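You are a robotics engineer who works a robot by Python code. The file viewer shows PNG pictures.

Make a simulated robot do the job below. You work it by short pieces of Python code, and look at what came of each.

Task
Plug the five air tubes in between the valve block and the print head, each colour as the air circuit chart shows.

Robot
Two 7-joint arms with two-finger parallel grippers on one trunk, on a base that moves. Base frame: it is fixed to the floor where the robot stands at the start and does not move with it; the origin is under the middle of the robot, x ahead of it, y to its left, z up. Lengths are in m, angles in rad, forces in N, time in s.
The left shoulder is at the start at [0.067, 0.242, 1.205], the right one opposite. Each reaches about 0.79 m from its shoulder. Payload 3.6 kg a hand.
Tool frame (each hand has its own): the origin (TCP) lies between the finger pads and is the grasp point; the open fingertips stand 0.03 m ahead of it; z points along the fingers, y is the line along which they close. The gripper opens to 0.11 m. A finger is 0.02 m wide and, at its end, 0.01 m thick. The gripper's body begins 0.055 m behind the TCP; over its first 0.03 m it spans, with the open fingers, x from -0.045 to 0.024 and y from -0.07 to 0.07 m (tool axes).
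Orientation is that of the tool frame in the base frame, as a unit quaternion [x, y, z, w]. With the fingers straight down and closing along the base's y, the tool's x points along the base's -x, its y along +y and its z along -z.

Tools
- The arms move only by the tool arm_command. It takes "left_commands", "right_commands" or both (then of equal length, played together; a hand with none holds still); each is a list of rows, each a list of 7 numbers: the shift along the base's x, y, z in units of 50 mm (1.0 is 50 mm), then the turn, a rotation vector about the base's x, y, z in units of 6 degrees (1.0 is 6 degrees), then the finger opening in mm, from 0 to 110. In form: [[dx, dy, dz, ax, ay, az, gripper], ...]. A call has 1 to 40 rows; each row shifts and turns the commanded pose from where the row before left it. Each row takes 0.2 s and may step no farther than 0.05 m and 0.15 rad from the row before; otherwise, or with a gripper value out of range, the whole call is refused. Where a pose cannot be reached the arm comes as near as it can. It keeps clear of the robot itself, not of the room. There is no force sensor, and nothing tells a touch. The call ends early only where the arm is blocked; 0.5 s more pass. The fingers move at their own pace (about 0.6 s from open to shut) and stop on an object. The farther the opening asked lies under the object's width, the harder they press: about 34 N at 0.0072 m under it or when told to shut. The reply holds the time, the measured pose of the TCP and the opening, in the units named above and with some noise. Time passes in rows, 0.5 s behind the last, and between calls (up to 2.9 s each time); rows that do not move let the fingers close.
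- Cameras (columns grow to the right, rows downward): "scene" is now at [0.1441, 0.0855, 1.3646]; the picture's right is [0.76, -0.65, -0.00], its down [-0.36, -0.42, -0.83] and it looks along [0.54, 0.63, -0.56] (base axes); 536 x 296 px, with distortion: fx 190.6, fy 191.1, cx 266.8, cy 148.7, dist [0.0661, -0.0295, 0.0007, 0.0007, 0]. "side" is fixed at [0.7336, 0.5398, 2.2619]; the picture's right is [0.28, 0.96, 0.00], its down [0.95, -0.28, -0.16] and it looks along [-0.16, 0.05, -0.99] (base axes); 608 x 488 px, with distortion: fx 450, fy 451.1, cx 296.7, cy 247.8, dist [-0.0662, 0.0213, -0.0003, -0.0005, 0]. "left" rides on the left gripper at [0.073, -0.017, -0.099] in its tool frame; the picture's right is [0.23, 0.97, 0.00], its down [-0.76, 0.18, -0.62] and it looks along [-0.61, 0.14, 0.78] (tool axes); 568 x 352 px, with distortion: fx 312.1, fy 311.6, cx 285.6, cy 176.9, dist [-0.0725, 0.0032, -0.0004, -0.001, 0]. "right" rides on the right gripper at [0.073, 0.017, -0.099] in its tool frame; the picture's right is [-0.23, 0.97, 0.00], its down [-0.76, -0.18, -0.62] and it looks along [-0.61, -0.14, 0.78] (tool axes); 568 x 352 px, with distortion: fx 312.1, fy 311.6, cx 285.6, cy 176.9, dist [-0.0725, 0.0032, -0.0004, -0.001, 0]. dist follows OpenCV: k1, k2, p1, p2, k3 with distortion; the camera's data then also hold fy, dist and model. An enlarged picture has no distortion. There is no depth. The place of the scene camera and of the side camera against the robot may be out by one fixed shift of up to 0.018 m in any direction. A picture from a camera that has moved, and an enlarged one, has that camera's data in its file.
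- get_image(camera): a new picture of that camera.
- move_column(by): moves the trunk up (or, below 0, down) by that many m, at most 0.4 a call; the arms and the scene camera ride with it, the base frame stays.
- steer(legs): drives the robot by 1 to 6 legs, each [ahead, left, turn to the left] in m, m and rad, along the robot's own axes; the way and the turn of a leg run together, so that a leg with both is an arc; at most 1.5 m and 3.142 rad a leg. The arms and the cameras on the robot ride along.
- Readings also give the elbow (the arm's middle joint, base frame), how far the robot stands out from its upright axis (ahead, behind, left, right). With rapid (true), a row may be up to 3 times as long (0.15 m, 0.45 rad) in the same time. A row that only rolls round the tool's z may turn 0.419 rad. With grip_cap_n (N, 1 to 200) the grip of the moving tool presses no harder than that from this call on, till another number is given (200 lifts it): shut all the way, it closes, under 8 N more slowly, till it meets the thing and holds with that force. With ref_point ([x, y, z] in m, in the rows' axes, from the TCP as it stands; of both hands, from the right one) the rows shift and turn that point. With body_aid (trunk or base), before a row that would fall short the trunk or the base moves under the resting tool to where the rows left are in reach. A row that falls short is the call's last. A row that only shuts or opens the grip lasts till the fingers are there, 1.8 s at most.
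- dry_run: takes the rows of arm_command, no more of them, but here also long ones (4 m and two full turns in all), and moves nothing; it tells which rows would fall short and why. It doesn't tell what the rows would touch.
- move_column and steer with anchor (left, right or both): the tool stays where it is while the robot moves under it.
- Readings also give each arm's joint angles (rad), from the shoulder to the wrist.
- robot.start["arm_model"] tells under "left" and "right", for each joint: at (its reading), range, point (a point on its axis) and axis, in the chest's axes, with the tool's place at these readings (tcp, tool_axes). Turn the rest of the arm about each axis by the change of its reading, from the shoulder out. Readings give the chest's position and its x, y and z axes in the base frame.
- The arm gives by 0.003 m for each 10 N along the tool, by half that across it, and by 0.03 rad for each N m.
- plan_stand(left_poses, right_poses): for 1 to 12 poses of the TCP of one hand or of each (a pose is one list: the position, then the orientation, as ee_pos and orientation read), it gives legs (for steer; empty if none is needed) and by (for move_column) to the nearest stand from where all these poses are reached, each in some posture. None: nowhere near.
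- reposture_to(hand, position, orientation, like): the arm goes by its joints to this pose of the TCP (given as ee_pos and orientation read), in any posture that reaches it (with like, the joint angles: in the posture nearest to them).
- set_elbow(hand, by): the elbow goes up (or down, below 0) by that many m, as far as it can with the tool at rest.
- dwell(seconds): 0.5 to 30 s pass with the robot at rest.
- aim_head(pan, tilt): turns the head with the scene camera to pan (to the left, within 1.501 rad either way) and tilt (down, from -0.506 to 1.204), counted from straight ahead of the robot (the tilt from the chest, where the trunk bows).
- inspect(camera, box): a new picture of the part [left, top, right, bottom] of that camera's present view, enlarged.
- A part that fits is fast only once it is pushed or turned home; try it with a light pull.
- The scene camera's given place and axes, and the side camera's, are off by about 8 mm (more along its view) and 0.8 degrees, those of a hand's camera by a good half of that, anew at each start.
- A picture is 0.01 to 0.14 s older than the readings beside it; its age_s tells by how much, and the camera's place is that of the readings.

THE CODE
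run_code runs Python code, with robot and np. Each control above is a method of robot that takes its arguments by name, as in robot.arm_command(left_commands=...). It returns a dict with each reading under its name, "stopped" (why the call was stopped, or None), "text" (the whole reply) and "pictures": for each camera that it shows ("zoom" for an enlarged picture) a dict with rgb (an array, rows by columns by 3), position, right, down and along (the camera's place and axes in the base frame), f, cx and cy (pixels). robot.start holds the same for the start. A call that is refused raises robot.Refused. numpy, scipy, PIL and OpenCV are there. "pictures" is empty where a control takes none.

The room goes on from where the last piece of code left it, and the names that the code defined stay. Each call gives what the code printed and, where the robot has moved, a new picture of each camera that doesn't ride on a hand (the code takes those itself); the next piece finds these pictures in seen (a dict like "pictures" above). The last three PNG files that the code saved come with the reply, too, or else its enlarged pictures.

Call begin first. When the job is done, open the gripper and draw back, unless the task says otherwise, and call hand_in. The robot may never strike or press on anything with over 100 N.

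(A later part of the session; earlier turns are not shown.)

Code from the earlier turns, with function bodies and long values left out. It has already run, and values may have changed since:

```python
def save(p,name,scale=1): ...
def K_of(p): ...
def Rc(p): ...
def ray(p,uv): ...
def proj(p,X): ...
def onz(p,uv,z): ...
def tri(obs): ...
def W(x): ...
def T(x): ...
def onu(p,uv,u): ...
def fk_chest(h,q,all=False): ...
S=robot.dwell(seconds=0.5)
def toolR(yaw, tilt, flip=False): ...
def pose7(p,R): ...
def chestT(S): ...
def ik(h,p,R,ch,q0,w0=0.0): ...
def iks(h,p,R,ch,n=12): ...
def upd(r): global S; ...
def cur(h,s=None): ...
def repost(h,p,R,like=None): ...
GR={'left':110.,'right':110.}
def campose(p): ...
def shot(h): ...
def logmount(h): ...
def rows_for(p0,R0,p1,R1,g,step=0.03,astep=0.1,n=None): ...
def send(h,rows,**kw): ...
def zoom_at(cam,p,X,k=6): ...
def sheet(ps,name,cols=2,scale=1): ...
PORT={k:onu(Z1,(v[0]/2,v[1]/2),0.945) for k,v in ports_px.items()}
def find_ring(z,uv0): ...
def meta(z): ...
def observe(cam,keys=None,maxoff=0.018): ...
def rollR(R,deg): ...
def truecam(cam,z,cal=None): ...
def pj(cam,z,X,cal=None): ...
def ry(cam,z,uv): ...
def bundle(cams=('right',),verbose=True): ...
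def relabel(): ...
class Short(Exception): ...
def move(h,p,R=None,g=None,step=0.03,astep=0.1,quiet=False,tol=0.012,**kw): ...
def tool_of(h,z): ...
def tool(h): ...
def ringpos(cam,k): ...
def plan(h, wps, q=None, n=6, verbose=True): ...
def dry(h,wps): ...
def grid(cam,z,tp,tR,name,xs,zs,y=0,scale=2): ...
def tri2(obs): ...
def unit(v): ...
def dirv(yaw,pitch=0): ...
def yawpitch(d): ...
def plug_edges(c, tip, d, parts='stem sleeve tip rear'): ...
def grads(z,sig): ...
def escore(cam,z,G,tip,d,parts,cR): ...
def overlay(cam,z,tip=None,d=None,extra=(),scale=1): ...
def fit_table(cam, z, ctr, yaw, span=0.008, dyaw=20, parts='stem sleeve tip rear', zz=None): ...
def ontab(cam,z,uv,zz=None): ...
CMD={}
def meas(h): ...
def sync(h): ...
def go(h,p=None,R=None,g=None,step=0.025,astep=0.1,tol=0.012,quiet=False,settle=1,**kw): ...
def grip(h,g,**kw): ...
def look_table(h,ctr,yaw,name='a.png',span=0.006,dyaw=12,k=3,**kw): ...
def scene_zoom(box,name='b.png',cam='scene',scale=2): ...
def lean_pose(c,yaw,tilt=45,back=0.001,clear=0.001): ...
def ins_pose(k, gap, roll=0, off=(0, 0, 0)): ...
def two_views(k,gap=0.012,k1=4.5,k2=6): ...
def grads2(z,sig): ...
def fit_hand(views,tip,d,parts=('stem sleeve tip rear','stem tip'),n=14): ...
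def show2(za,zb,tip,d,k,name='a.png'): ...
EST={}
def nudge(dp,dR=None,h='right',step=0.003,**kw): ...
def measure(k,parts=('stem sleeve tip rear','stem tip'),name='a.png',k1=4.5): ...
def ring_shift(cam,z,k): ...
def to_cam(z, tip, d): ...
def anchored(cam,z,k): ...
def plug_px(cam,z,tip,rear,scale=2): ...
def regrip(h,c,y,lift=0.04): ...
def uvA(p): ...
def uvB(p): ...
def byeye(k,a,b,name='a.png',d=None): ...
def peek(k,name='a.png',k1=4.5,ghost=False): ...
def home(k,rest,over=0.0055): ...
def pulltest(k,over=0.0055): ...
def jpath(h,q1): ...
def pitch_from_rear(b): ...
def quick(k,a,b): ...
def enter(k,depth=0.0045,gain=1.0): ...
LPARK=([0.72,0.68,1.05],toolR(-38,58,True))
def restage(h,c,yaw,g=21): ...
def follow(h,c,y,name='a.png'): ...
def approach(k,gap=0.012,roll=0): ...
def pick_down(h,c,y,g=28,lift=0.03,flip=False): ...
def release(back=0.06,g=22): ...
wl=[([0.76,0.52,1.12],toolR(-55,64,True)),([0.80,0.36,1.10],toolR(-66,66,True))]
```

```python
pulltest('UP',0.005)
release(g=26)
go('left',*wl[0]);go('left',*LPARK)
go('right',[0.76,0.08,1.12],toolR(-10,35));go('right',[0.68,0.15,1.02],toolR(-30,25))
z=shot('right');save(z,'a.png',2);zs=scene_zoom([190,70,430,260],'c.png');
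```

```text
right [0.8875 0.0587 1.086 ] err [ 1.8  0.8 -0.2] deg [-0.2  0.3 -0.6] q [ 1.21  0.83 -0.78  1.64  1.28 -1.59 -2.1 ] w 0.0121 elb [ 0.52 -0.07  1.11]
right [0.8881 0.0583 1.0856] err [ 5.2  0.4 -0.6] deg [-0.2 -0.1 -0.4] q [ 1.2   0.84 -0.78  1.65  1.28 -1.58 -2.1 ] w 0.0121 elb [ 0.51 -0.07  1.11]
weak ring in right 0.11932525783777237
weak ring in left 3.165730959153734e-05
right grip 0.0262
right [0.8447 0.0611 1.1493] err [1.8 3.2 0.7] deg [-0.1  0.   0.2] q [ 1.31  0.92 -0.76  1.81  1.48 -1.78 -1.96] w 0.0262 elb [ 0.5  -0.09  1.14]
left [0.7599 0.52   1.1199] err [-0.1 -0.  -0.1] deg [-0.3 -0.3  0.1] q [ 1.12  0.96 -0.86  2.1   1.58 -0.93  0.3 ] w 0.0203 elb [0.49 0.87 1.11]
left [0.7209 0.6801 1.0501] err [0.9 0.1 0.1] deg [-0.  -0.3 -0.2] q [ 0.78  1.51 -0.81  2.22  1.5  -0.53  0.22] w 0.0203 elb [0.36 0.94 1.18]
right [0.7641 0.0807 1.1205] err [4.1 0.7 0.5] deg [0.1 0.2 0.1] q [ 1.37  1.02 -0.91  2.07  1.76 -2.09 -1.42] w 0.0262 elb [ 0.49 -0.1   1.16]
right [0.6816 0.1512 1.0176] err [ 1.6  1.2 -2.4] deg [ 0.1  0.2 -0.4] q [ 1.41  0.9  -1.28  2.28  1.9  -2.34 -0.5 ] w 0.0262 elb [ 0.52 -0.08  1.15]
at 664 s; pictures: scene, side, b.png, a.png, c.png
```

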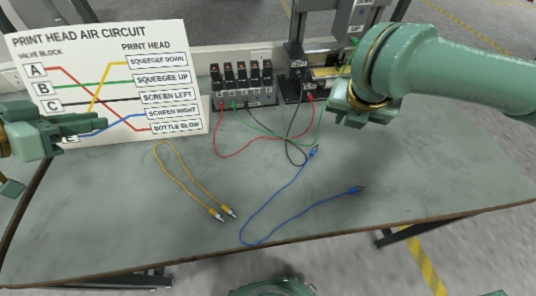

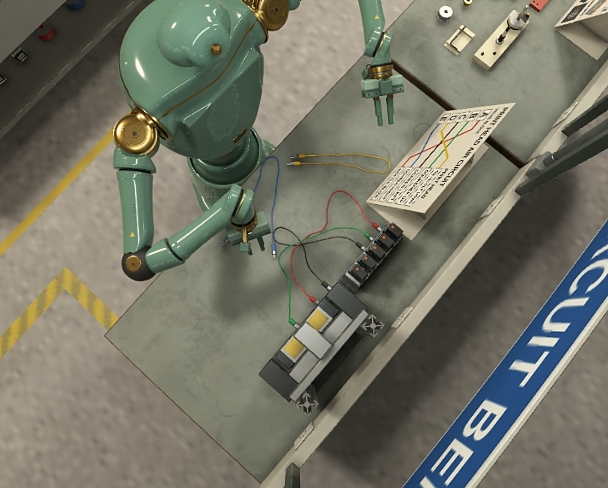

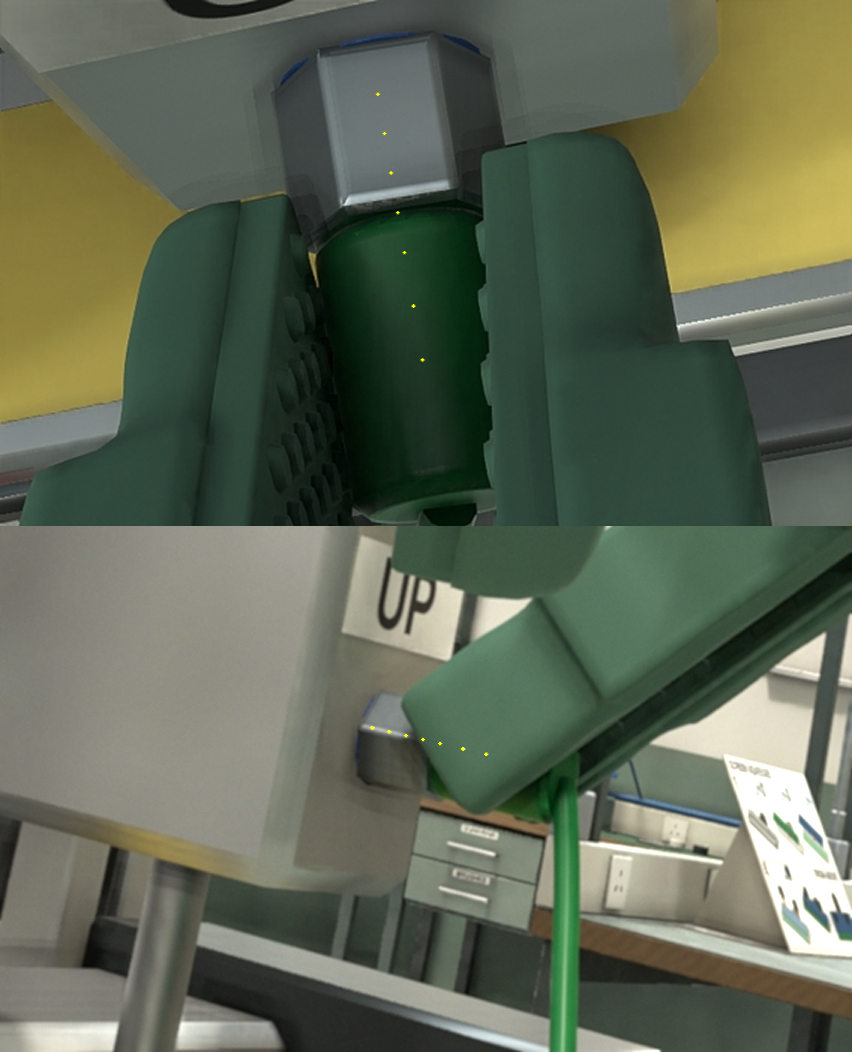

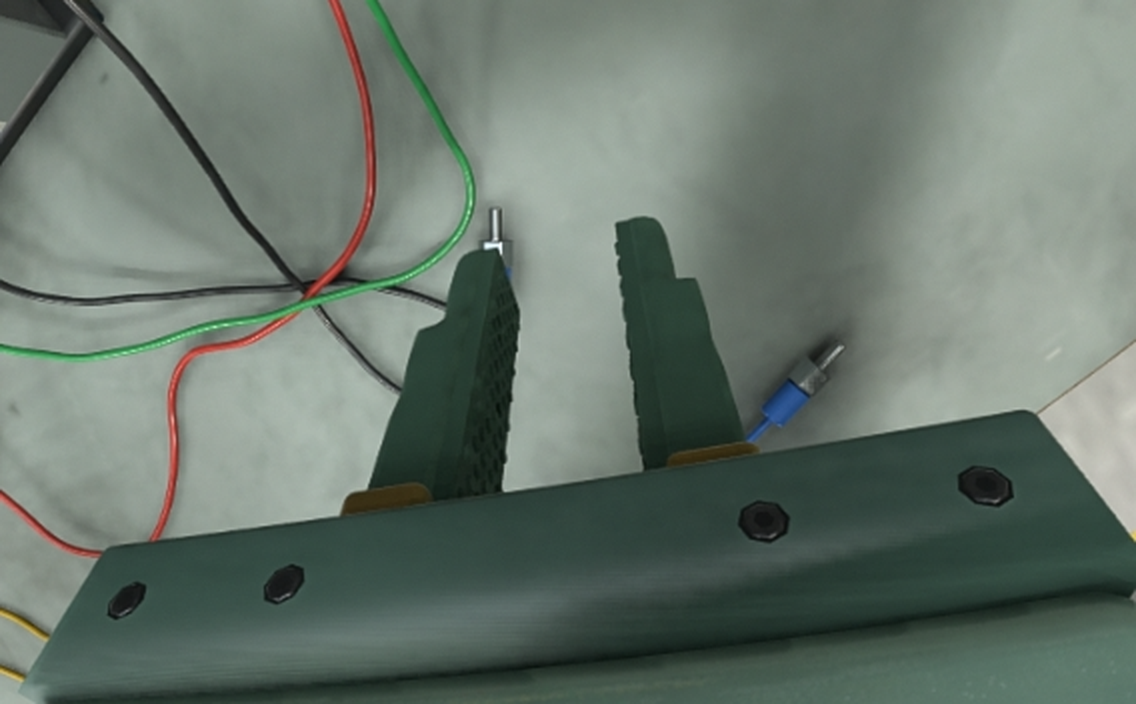

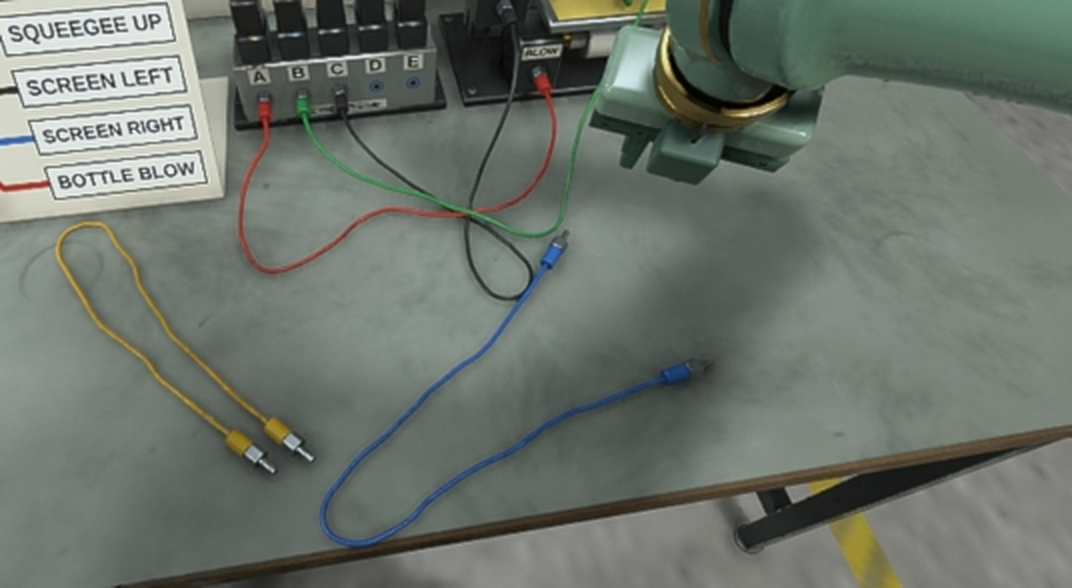

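```python
c,y=plug_px('scene',zs,(566,232),(546,266));c2,y2=plug_px('scene',zs,(712,362),(661,378))
p,R=lean_pose(c,y);plan('right',[(p+[0,0,0.03],R),(p,R),([0.74,0.27,1.02],toolR(-10,45)),ins_pose('E',0.03,-12),ins_pose('E',-0.02,-12)])
sync('right');go('right',p+[-0.01,0,0.09],R,g=27);go('right',p+[0,0,0.03],R,step=0.012)
c,y=look_table('right',c,y)
```

```text
sleeve [0.7036 0.1944 0.8562] yaw -41.2 len 0.0468
sleeve [0.5756 0.1292 0.8562] yaw -82.1 len 0.0484
[0.6923 0.2043 0.9088] q [ 1.54  0.5  -1.96  2.09  1.53 -2.32  0.12] margin 0.23 err 0.0 elb [0.59 0.02 1.15] wr [0.59 0.29 1.04]
[0.6923 0.2043 0.8788] q [ 1.44  0.5  -1.94  2.03  1.42 -2.31  0.08] margin 0.43 err 0.0 elb [0.58 0.02 1.12] wr [0.59 0.29 1.01]
[0.74 0.27 1.02] q [ 1.62  0.57 -1.65  2.17  1.36 -2.05 -0.69] margin 0.34 err 0.0 elb [0.59 0.01 1.18] wr [0.61 0.29 1.15]
[0.8436 0.2932 0.9171] q [ 1.31  0.38 -1.53  1.6   0.9  -1.69 -1.38] margin 0.42 err 0.0 elb [0.59 0.06 1.09] wr [0.71 0.32 1.05]
[0.8936 0.2932 0.9171] q [ 1.26  0.29 -1.39  1.36  0.81 -1.55 -1.61] margin 0.69 err 0.0 elb [0.59 0.09 1.07] wr [0.76 0.32 1.05]
right [0.6836 0.2059 0.9693] err [1.3 1.6 0.5] deg [-0.1  0.1  0.2] q [ 1.65  0.53 -1.87  2.21  1.8  -2.51  0.24] w 0.0262 elb [0.59 0.01 1.18]
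right [0.6936 0.205  0.9097] err [1.3 0.6 1. ] deg [-0.1  0.2  0.3] q [ 1.51  0.51 -1.93  2.08  1.53 -2.35  0.11] w 0.0262 elb [0.59 0.02 1.14]
plug [0.7047 0.194  0.8562] -43.1 score 0.289
at 668 s; pictures: scene, side, a.png
```

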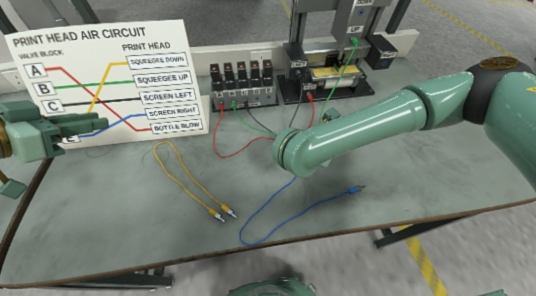

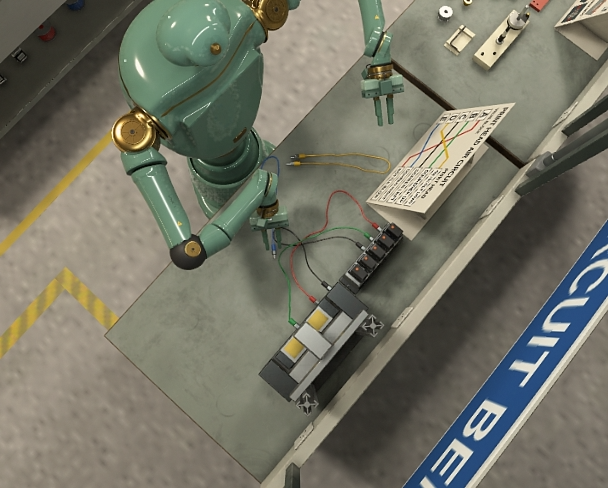

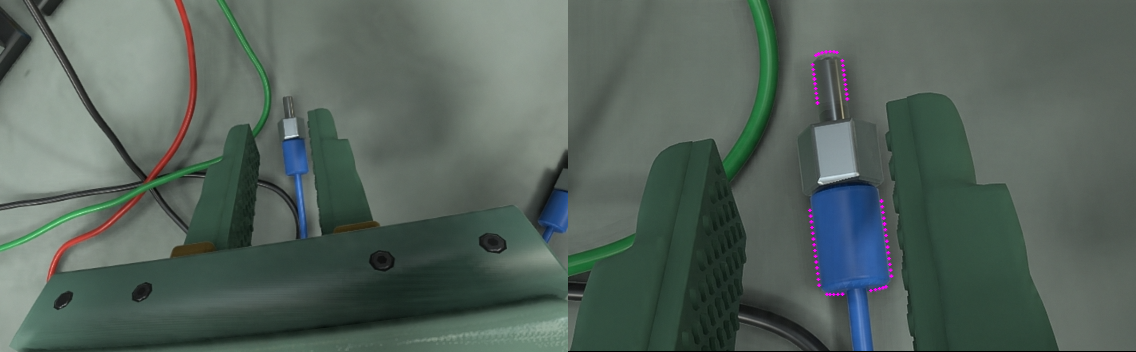

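```python
GR['right']=22.
regrip('right',c-0.001*dirv(y),-43,lift=0.03);p1=shot('right')
go('right',CMD['right'][0]+[0,0,0.06],step=0.012);p2=shot('right')
go('right',[0.75,0.26,1.02],toolR(-20,45),step=0.012);p3=shot('right')
sheet([p1,p2,p3,shot('scene')],'a.png')
```

```text
right [0.6936 0.2037 0.8779] err [ 1.8 -1.2 -0.1] deg [-0.2  0.2  0.1] q [ 1.44  0.48 -1.95  2.    1.45 -2.31  0.1 ] w 0.0224 elb [0.59 0.03 1.12]
right grip 0.0121
right [0.6916 0.2039 0.9083] err [-0.1 -1.   0.4] deg [-0.2  0.2  0.2] q [ 1.52  0.5  -1.94  2.07  1.57 -2.37  0.16] w 0.012 elb [0.59 0.02 1.14]
right [0.6908 0.2047 0.9692] err [-1.  -0.1  1.3] deg [-0.3  0.2  0.3] q [ 1.68  0.51 -1.9   2.17  1.8  -2.46  0.22] w 0.012 elb [0.6  0.02 1.19]
right [0.7525 0.2615 1.021 ] err [2.5 1.5 1. ] deg [-0.1  0.2  0.3] q [ 1.6   0.52 -1.61  2.08  1.48 -2.22 -0.51] w 0.012 elb [0.6  0.02 1.17]
at 675 s; pictures: scene, side, a.png
```

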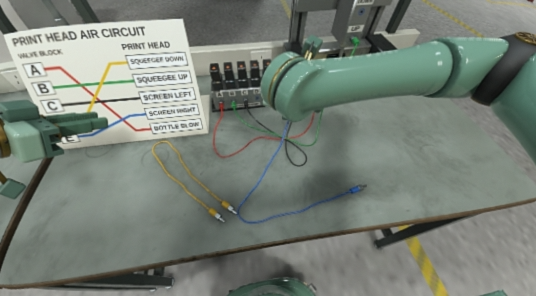

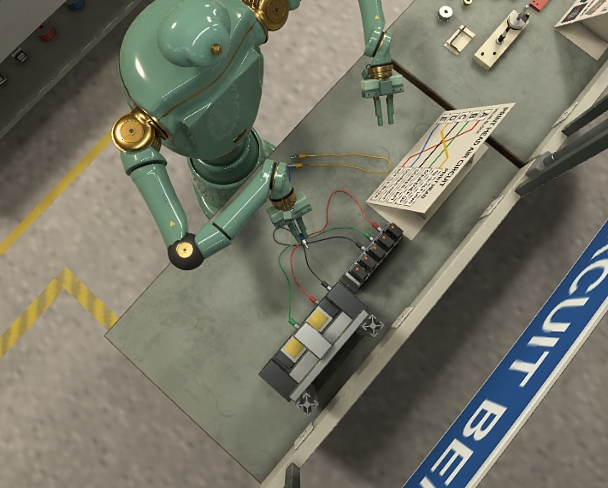

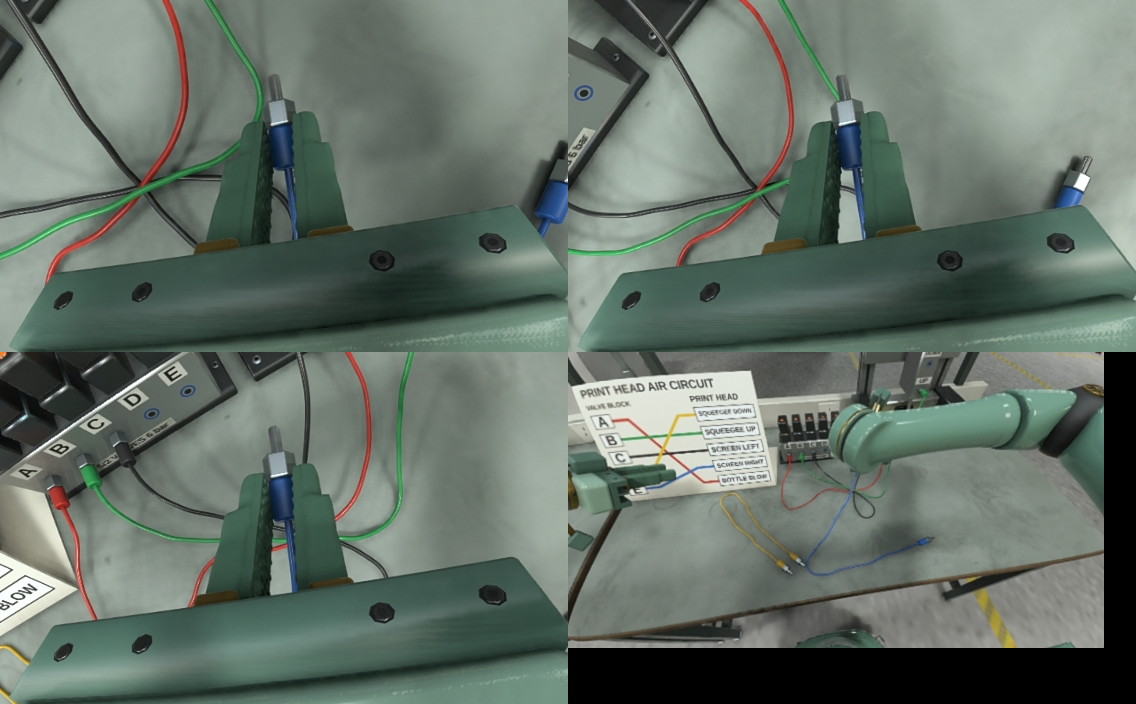

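```python
go('right',[0.82,0.30,1.0],ins_pose('E',0.04,-12)[1],step=0.012)
go('right',*ins_pose('E',0.035,-12),step=0.01)
wl=[([0.74,0.60,1.03],toolR(-45,60,True)),([0.775,0.49,0.975],toolR(-52,60,True))]
for p,R in wl:go('left',p,R)
sync('right');approach('E',0.009,-12)
```

```text
right [0.8209 0.3003 1.0017] err [0.9 0.3 1.7] deg [-0.2  0.2  0.3] q [ 1.55  0.4  -1.6   1.79  1.2  -1.87 -1.22] w 0.012 elb [0.61 0.05 1.15]
right [0.8387 0.2954 0.9189] err [0.2 2.2 1.8] deg [-0.2  0.2  0.3] q [ 1.42  0.37 -1.68  1.62  0.96 -1.66 -1.29] w 0.012 elb [0.6  0.06 1.12]
left [0.7391 0.5996 1.0289] err [-0.9 -0.4 -1.1] deg [-0.  -0.3 -0.1] q [ 0.82  1.21 -0.84  2.18  1.34 -0.69  0.3 ] w 0.0203 elb [0.42 0.92 1.11]
left [0.7747 0.4894 0.9748] err [-0.3 -0.6 -0.2] deg [-0.1  0.   0.1] q [ 0.88  0.79 -0.96  1.96  1.19 -0.79  0.28] w 0.0203 elb [0.48 0.84 1.04]
right [0.8641 0.2926 0.9172] err [-0.5 -0.6  0.1] deg [ 0.2 -0.2  0.2] q [ 1.42  0.35 -1.67  1.52  0.94 -1.56 -1.37] w 0.012 elb [0.6  0.07 1.11]
nominal [-10.2  -0.8   0.3]
at 688 s; pictures: scene, side, a.png, b.png
```

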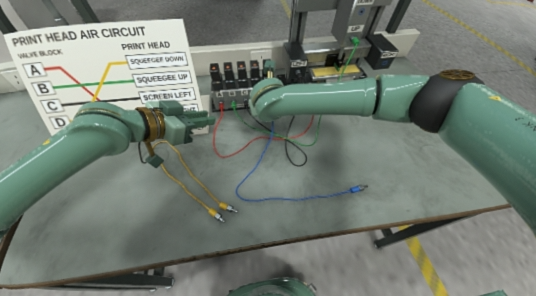

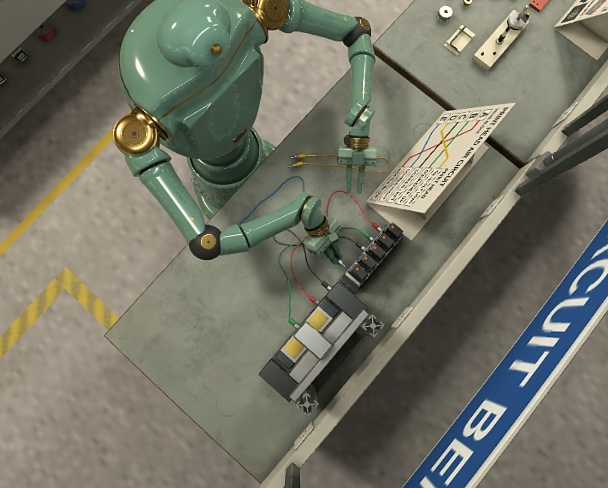

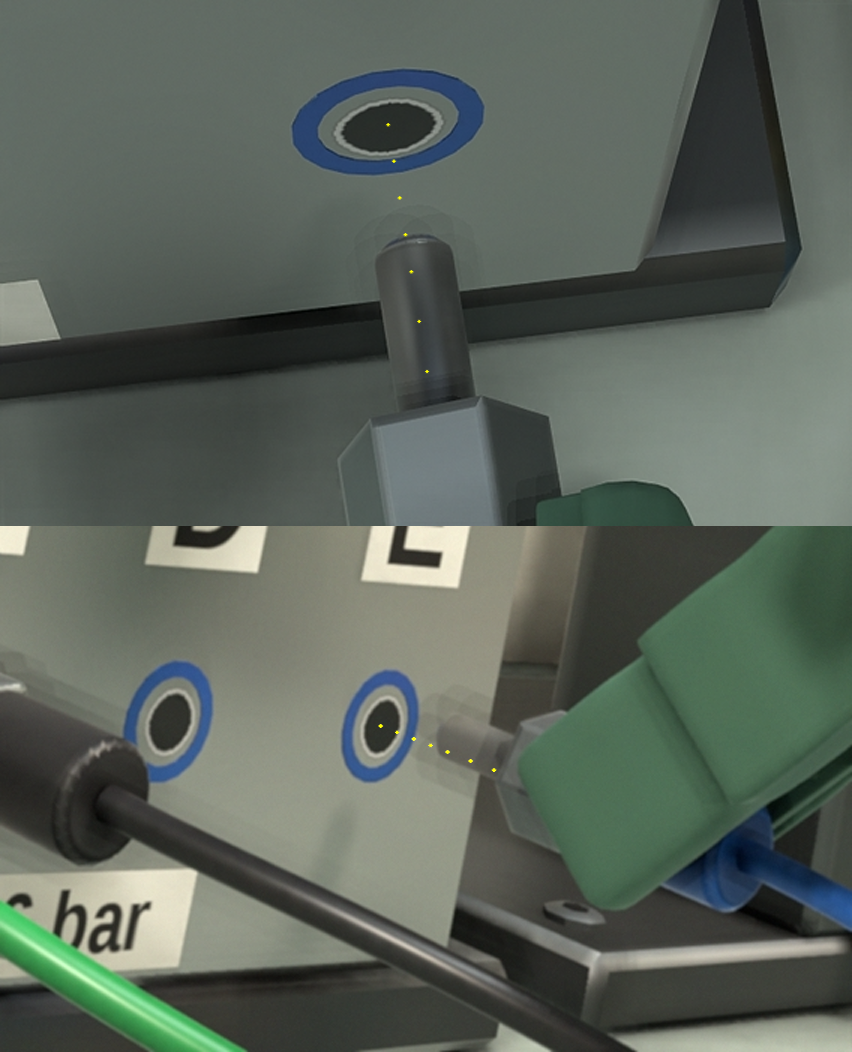

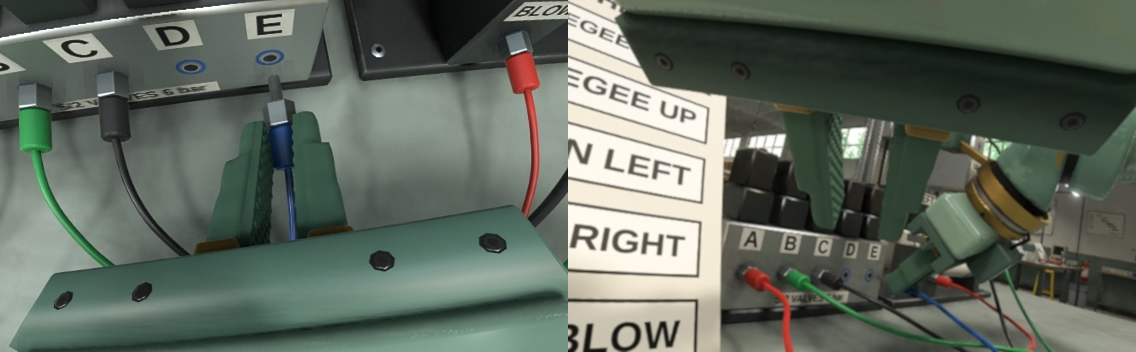

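```python
quick('E',(414,248),(448,735));pitch_from_rear((745,861))
nudge(PORT['E']-[0.0025,0,0]-EST['tip'],step=0.002);peek('E')
```

```text
tip-port mm [-11.23  -0.39   1.99] [0.08 0.08]
dir [-0.7  1.5]
right [0.8729 0.2918 0.9149] err [-0.4 -1.8 -0.1] deg [ 0.2 -0.2  0.2] q [ 1.42  0.34 -1.67  1.47  0.92 -1.52 -1.4 ] w 0.012 elb [0.6  0.07 1.12]
at 689 s; pictures: scene, side, a.png
```

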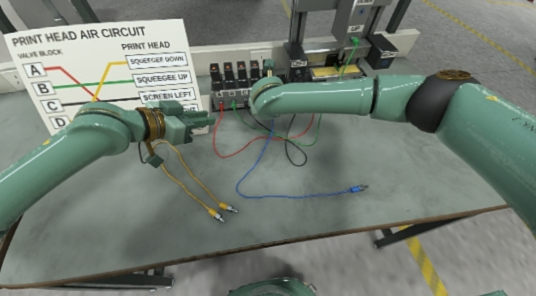

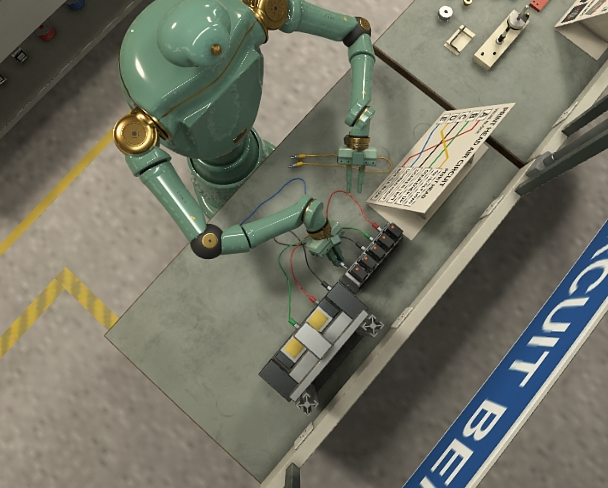

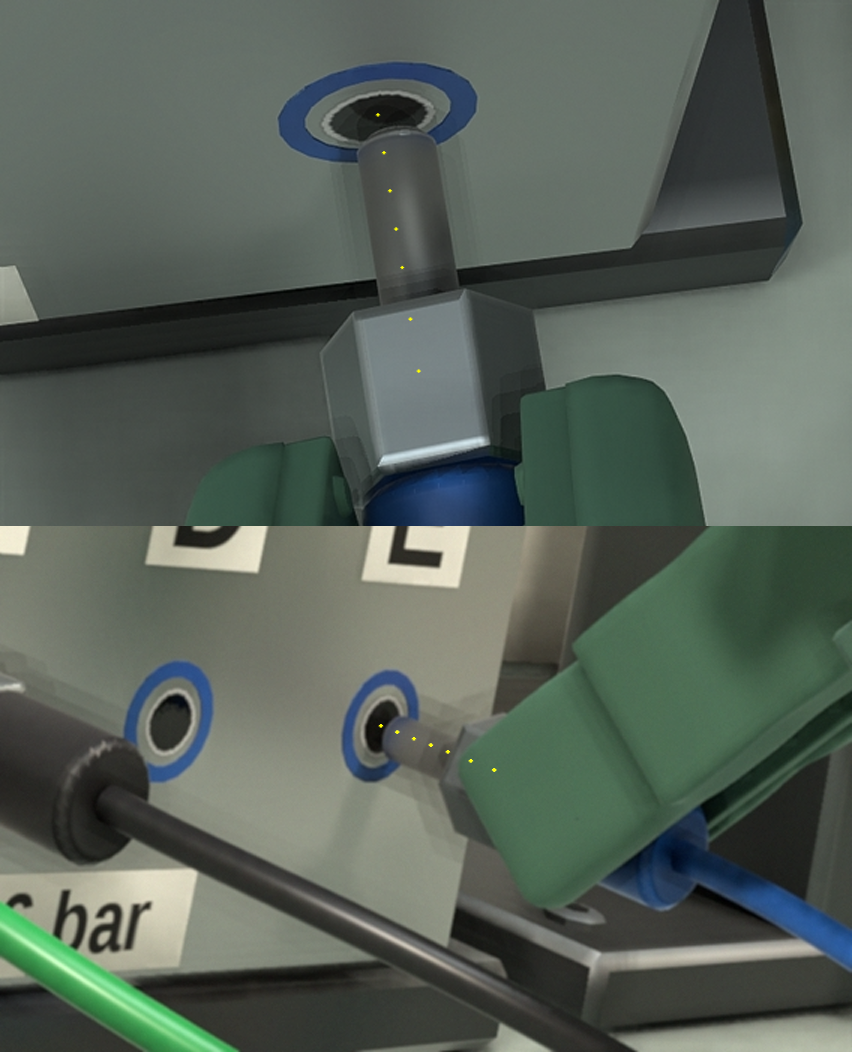

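```python
quick('E',(396,139),(394,737));enter('E',gain=0.85)
```

```text
tip-port mm [-1.64 -1.19 -1.04] [0.06 0.06]
right [0.8738 0.2937 0.9145] err [ 0.4 -0.8 -1.5] deg [ 0.3 -0.1  0.3] q [ 1.42  0.33 -1.67  1.46  0.93 -1.52 -1.4 ] w 0.012 elb [0.6  0.08 1.11]
right [0.8792 0.2934 0.9159] err [-0.3 -1.2 -0.1] deg [ 0.1 -0.3  0.1] q [ 1.42  0.32 -1.67  1.44  0.92 -1.5  -1.42] w 0.012 elb [0.6  0.08 1.12]
at 692 s; pictures: scene, side, a.png
```

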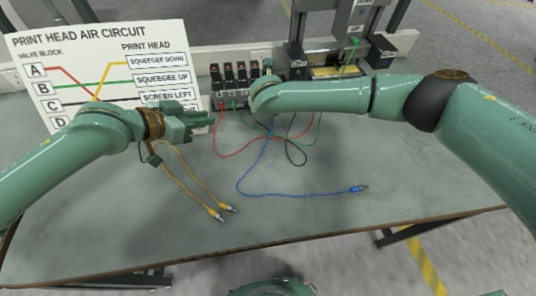

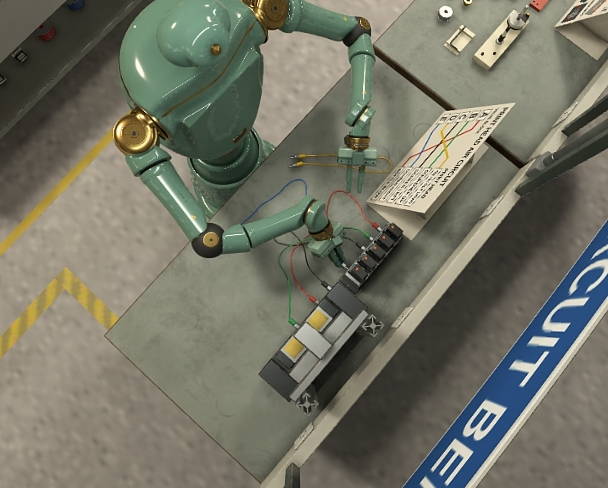

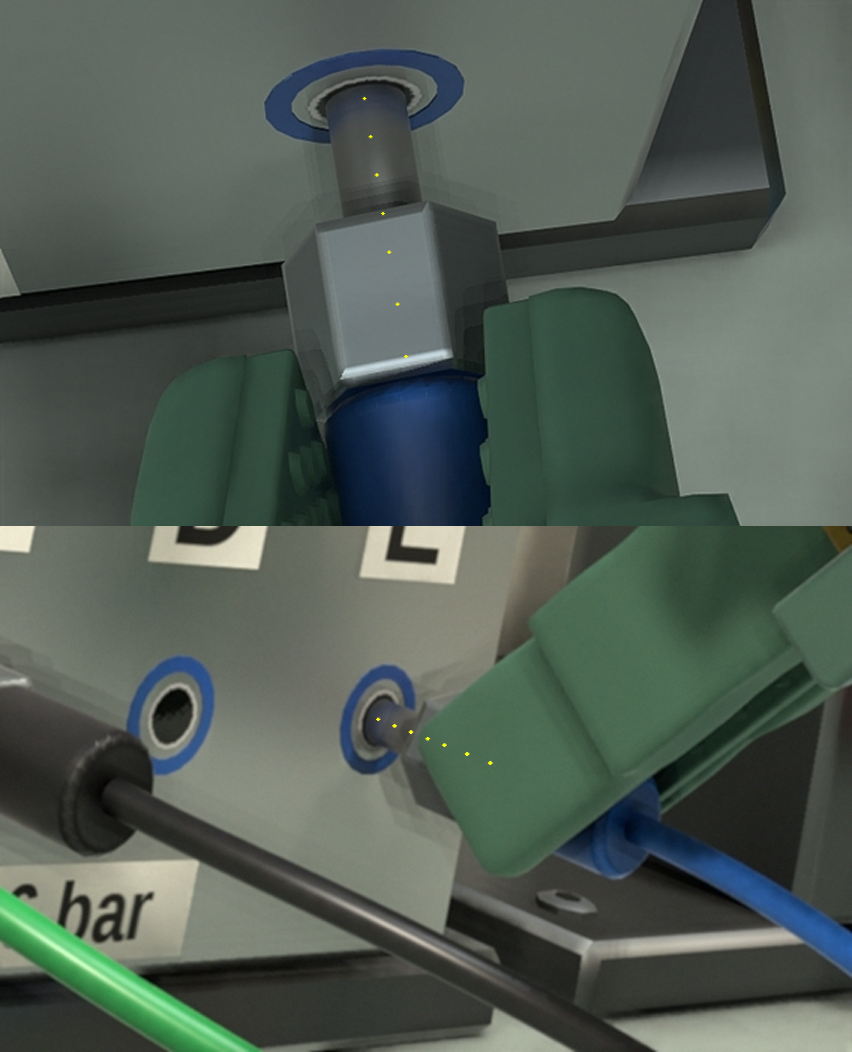

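```python
home('E',0.0098,0.006)
```

```text
right [0.8858 0.2928 0.9149] err [-3.4 -1.8 -1.1] deg [-0.   0.1 -0.1] q [ 1.43  0.3  -1.66  1.39  0.94 -1.48 -1.45] w 0.012 elb [0.6  0.08 1.12]
right [0.8897 0.293  0.9154] err [-5.5 -1.6 -0.5] deg [-0.   0.3 -0.3] q [ 1.43  0.29 -1.66  1.36  0.94 -1.46 -1.46] w 0.012 elb [0.6  0.09 1.11]
weak ring in right 0.11613500118255615
weak ring in left 0.014845145866274834
at 695 s; pictures: scene, side, a.png
```

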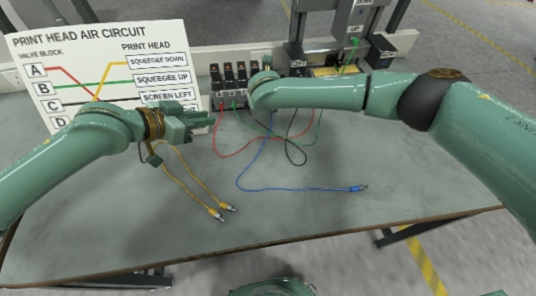

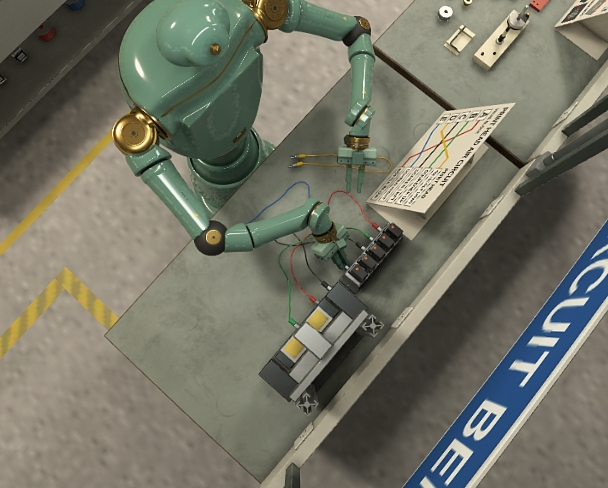

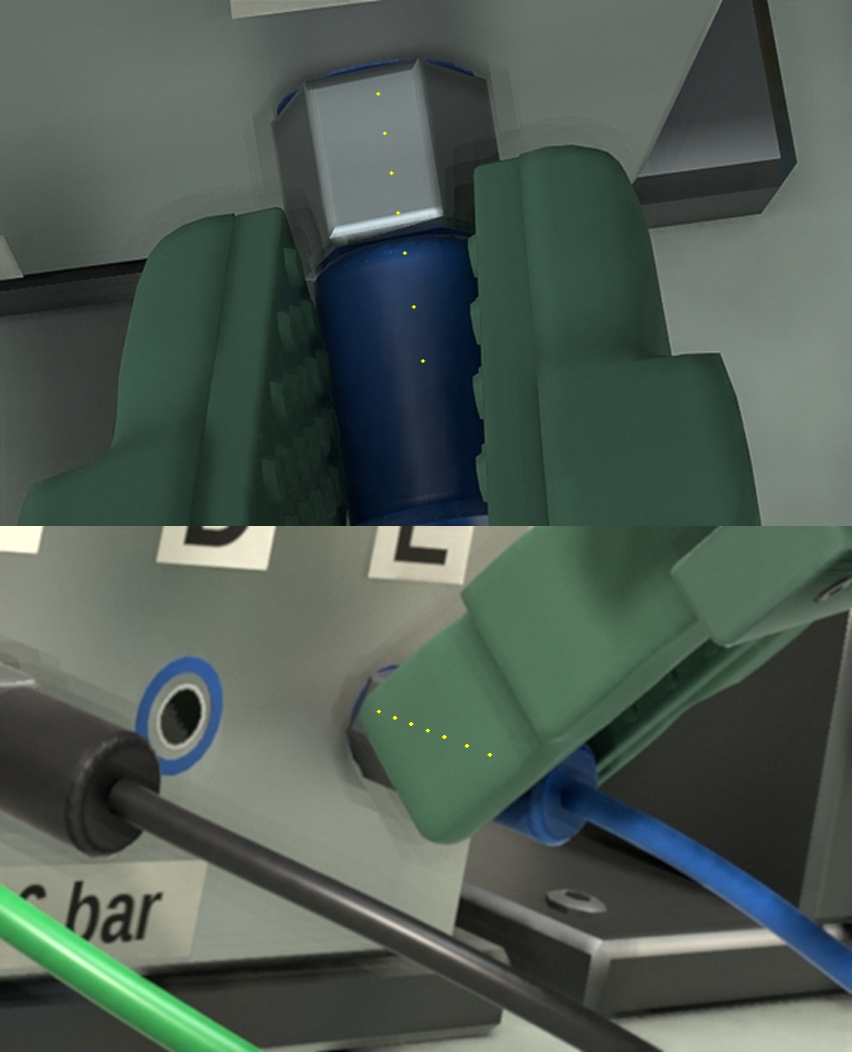

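```python
pulltest('E',0.005)
release(g=24)
go('left',*wl[0]);go('left',*LPARK)
go('right',[0.76,0.27,1.08],toolR(-10,30))
sync('right')
wps=[([0.62,0.14,1.02],toolR(-80,0)),([c2[0],c2[1],0.925],toolR(y2,0))];plan('right',wps)
for p,R in wps:go('right',p,R,g=32)
c,y=look_table('right',c2,y2,dyaw=20)
```

```text
right [0.8899 0.293  0.916 ] err [-0.4 -1.6  0. ] deg [ 0.   0.1 -0.1] q [ 1.43  0.3  -1.66  1.37  0.94 -1.47 -1.46] w 0.012 elb [0.61 0.08 1.12]
right [0.8896 0.2928 0.9154] err [ 2.1 -1.8 -0.6] deg [ 0.1 -0.3 -0. ] q [ 1.43  0.3  -1.66  1.38  0.92 -1.47 -1.45] w 0.012 elb [0.6  0.08 1.12]
weak ring in left 0.032210130244493484
right grip 0.024
right [0.8476 0.3026 0.9747] err [ 0.1 -0.8 -2.8] deg [ 0.  -0.3 -0.2] q [ 1.5   0.36 -1.61  1.65  1.09 -1.75 -1.3 ] w 0.024 elb [0.61 0.07 1.14]
left [0.7408 0.5972 1.0296] err [ 0.8 -2.8 -0.4] deg [-0.1 -0.2 -0.4] q [ 0.82  1.2  -0.84  2.18  1.35 -0.69  0.3 ] w 0.0203 elb [0.42 0.91 1.11]
left [0.7194 0.6781 1.0508] err [-0.6 -1.9  0.8] deg [-0.4 -0.3 -0.3] q [ 0.76  1.5  -0.79  2.22  1.49 -0.54  0.23] w 0.0203 elb [0.36 0.94 1.18]
right [0.7587 0.2681 1.0806] err [-1.3 -1.9  0.6] deg [ 0.1 -0.3 -0.2] q [ 1.73  0.56 -1.46  1.98  1.8  -2.05 -0.92] w 0.024 elb [0.59 0.   1.21]
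[0.62 0.14 1.02] q [ 1.79  1.08 -1.64  2.26  2.21 -1.88  0.03] margin 0.25 err 0.0 elb [ 0.48 -0.11  1.21] wr [0.62 0.14 1.21]
[0.5756 0.1292 0.925 ] q [ 1.34  1.17 -1.51  2.37  1.82 -1.78  0.05] margin 0.14 err 0.0 elb [ 0.45 -0.13  1.15] wr [0.58 0.13 1.12]
right [0.622  0.1412 1.0213] err [2.  1.2 1.3] deg [-0.2  0.1  0.1] q [ 1.82  1.07 -1.67  2.26  2.21 -1.87  0.02] w 0.0321 elb [ 0.48 -0.11  1.22]
right [0.5751 0.1306 0.9246] err [-0.5  1.4 -0.4] deg [ 0.1  0.1 -0. ] q [ 1.54  1.16 -1.74  2.38  1.79 -1.67  0.04] w 0.0321 elb [ 0.46 -0.13  1.17]
plug [0.5772 0.1241 0.8562] -87.1 score 0.369
at 711 s; pictures: scene, side, b.png, a.png
```

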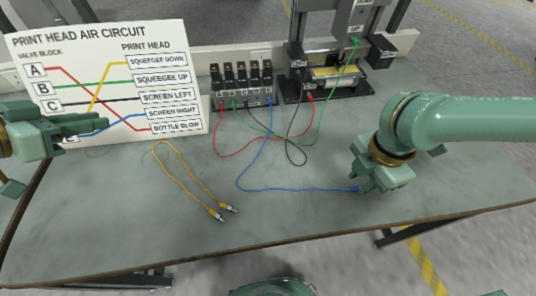

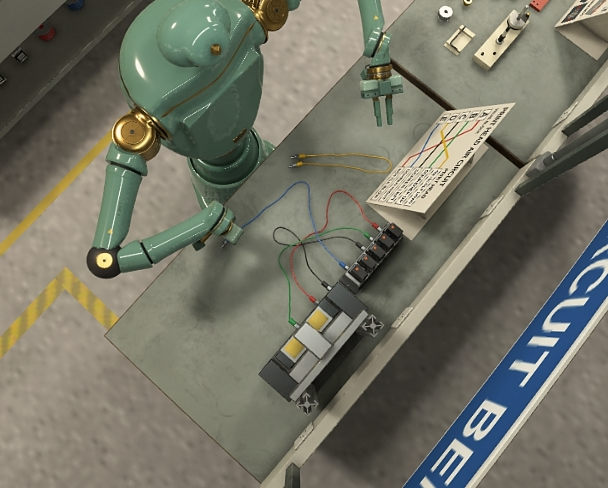

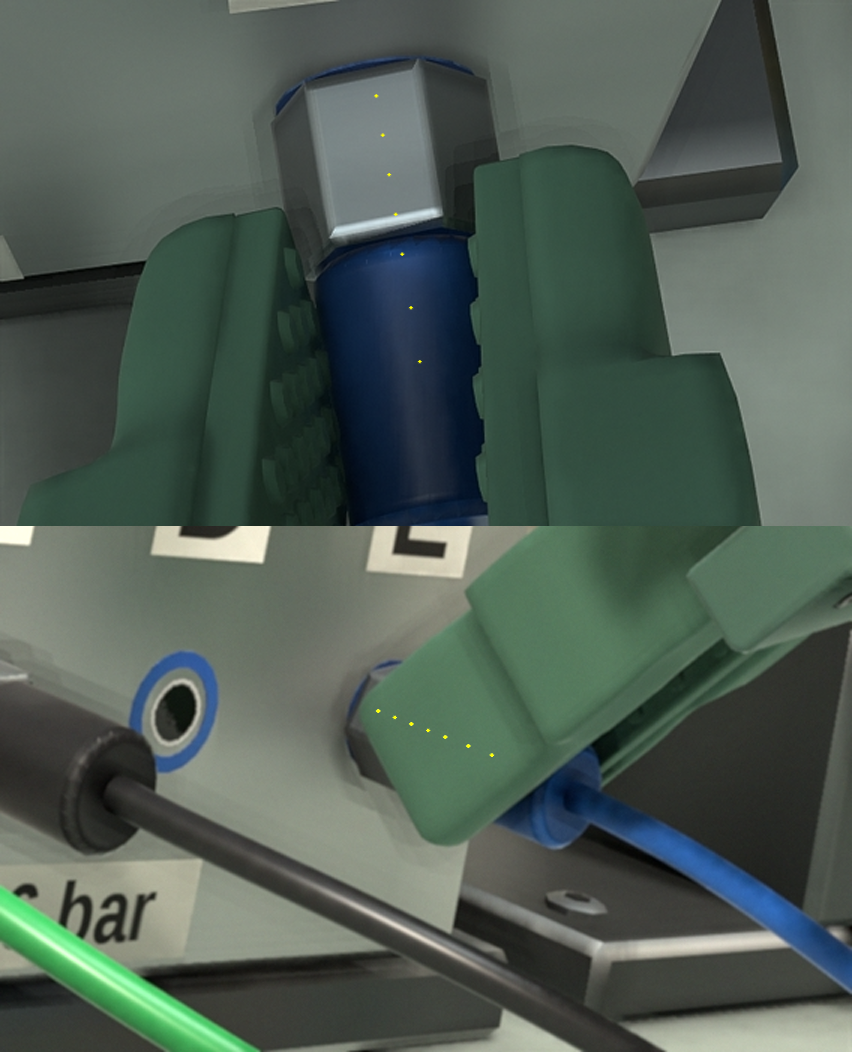

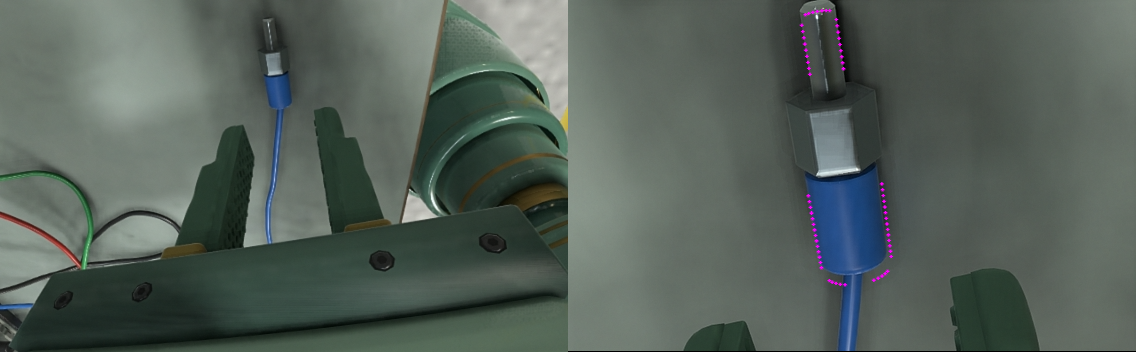

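```python
c,y=look_table('right',np.array([0.5773,0.122]),-87)
print(c,y)
```

```text
plug [0.5773 0.1217 0.8562] -87.1 score 0.39
[0.5773 0.1217 0.8562] -87.06295163366173
at 711 s; pictures: a.png
```

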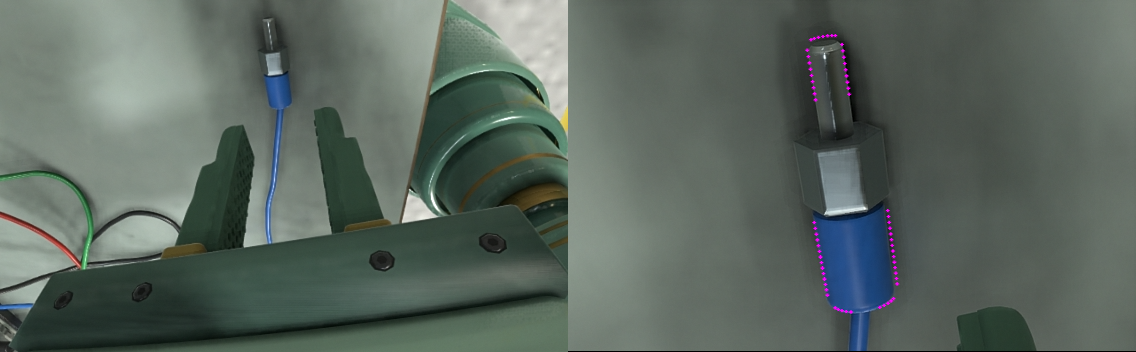

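```python
pick_down('right',c,y,lift=0.04)
print(S['right_grip_width'])
save(shot('right'),'a.png')
```

```text
right [0.5796 0.1247 0.8821] err [2.  2.6 0.1] deg [-0.1 -0.1  0.3] q [ 1.43  1.15 -1.77  2.3   1.64 -1.58  0.05] w 0.0281 elb [ 0.46 -0.12  1.16]
right grip 0.012
right [0.58   0.1235 0.9207] err [ 2.4  1.4 -1.3] deg [-0.1 -0.2  0.2] q [ 1.52  1.18 -1.73  2.36  1.78 -1.67  0.08] w 0.012 elb [ 0.45 -0.13  1.17]
0.012
at 714 s; pictures: scene, side, a.png
```

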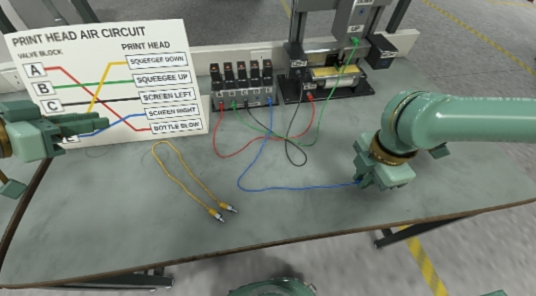

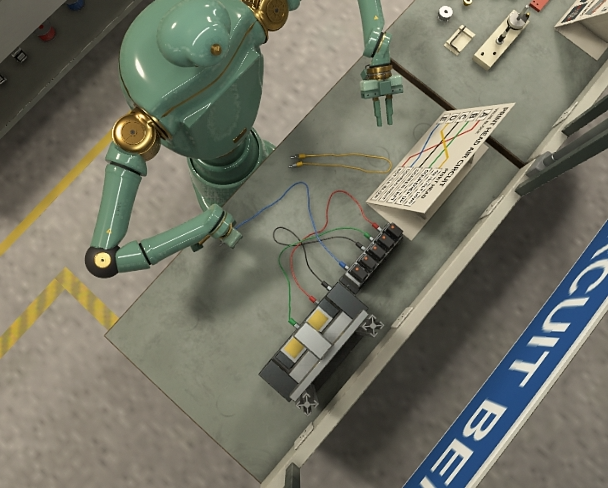

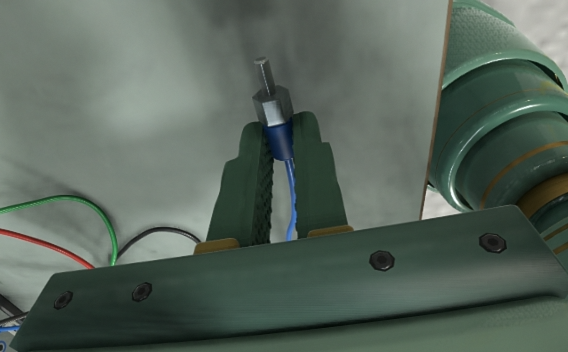

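```python
print(dry('right',[([0.66,0.03,0.93],toolR(-55,0)),([0.75,-0.05,0.92],toolR(-15,0))]))
go('right',[0.66,0.03,0.93],toolR(-55,0),step=0.015)
go('right',[0.75,-0.05,0.92],toolR(-15,0),step=0.015)
save(shot('right'),'a.png')
```

```text
every row is in reach
None
right [0.6605 0.0298 0.9317] err [ 0.5 -0.2  1.7] deg [0.1 0.1 0. ] q [ 1.51  1.25 -1.61  1.98  1.93 -1.67 -0.94] w 0.012 elb [ 0.43 -0.14  1.18]
right [ 0.7502 -0.0497  0.9208] err [0.2 0.3 0.8] deg [-0.   0.1 -0.3] q [ 1.48  1.1  -1.53  1.44  2.   -1.67 -2.03] w 0.012 elb [ 0.47 -0.12  1.16]
at 719 s; pictures: scene, side, a.png
```

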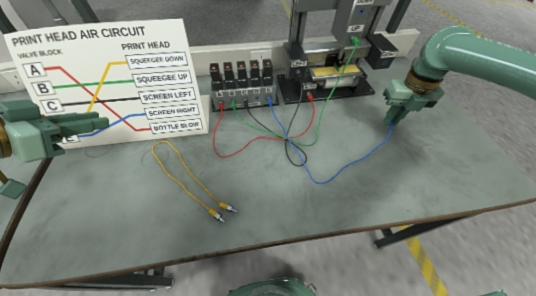

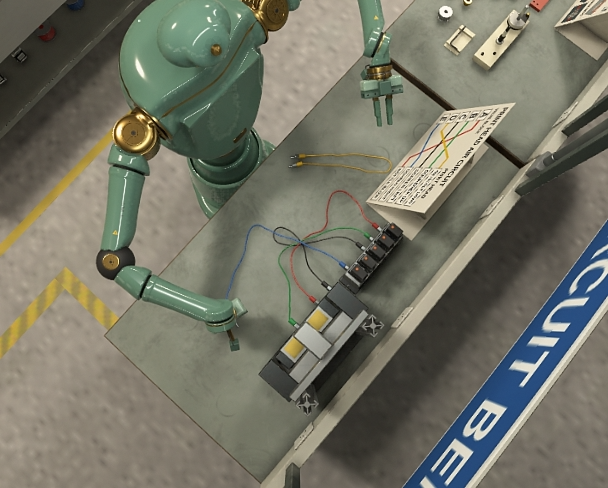

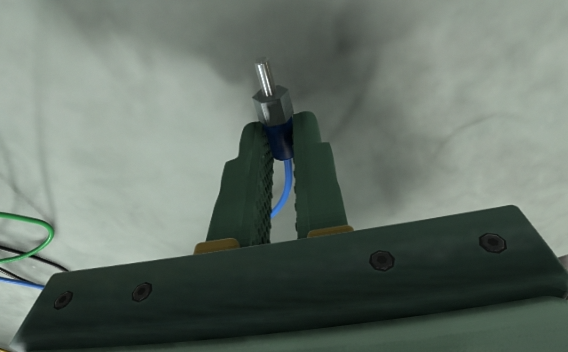

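```python
c,y=restage('right',[0.76,-0.045],-20)
```

```text
right [ 0.7607 -0.0443  0.8813] err [ 0.7  0.7 -0.5] deg [ 0.  -0.1  0.1] q [ 1.4   1.03 -1.53  1.35  1.93 -1.57 -2.01] w 0.012 elb [ 0.49 -0.1   1.15]
right grip 0.0212
right [ 0.7458 -0.0395  0.881 ] err [0.  0.3 0.2] deg [ 0.  -0.2 -0. ] q [ 1.15  1.29 -1.56  1.94  0.62 -1.08 -1.3 ] w 0.0212 elb [ 0.41 -0.14  1.15]
plug [ 0.7673 -0.0488  0.8562] -53.2 score 0.369
at 726 s; pictures: scene, side, a.png
```

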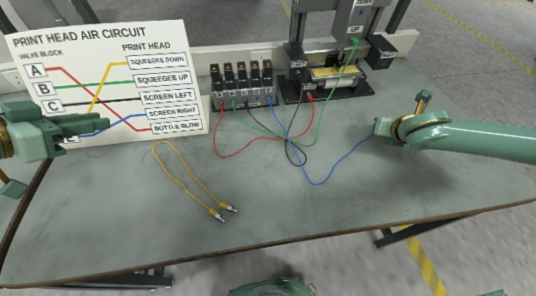

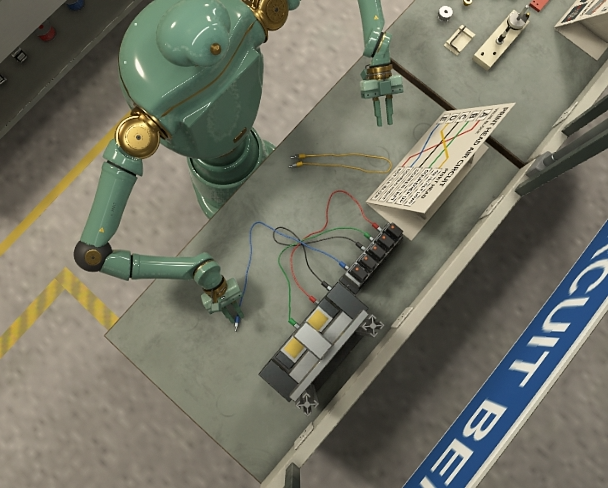

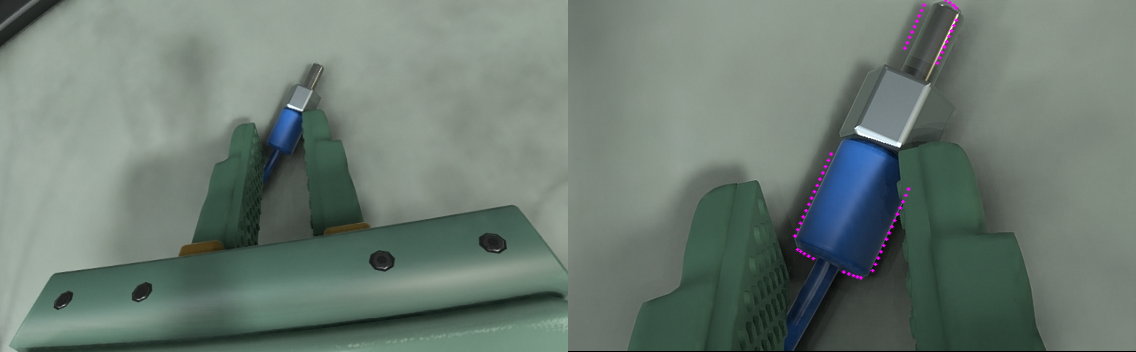

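```python
print(dry('right',[lean_pose(c,y,45,clear=0.003),lean_pose(c,y-15,45,clear=0.003)]))
c,y=follow('right',c,y+3)
```

```text
every row is in reach
None
plug [ 0.7669 -0.0493  0.8562] -51.8 score 0.331
at 728 s; pictures: scene, side, a.png
```

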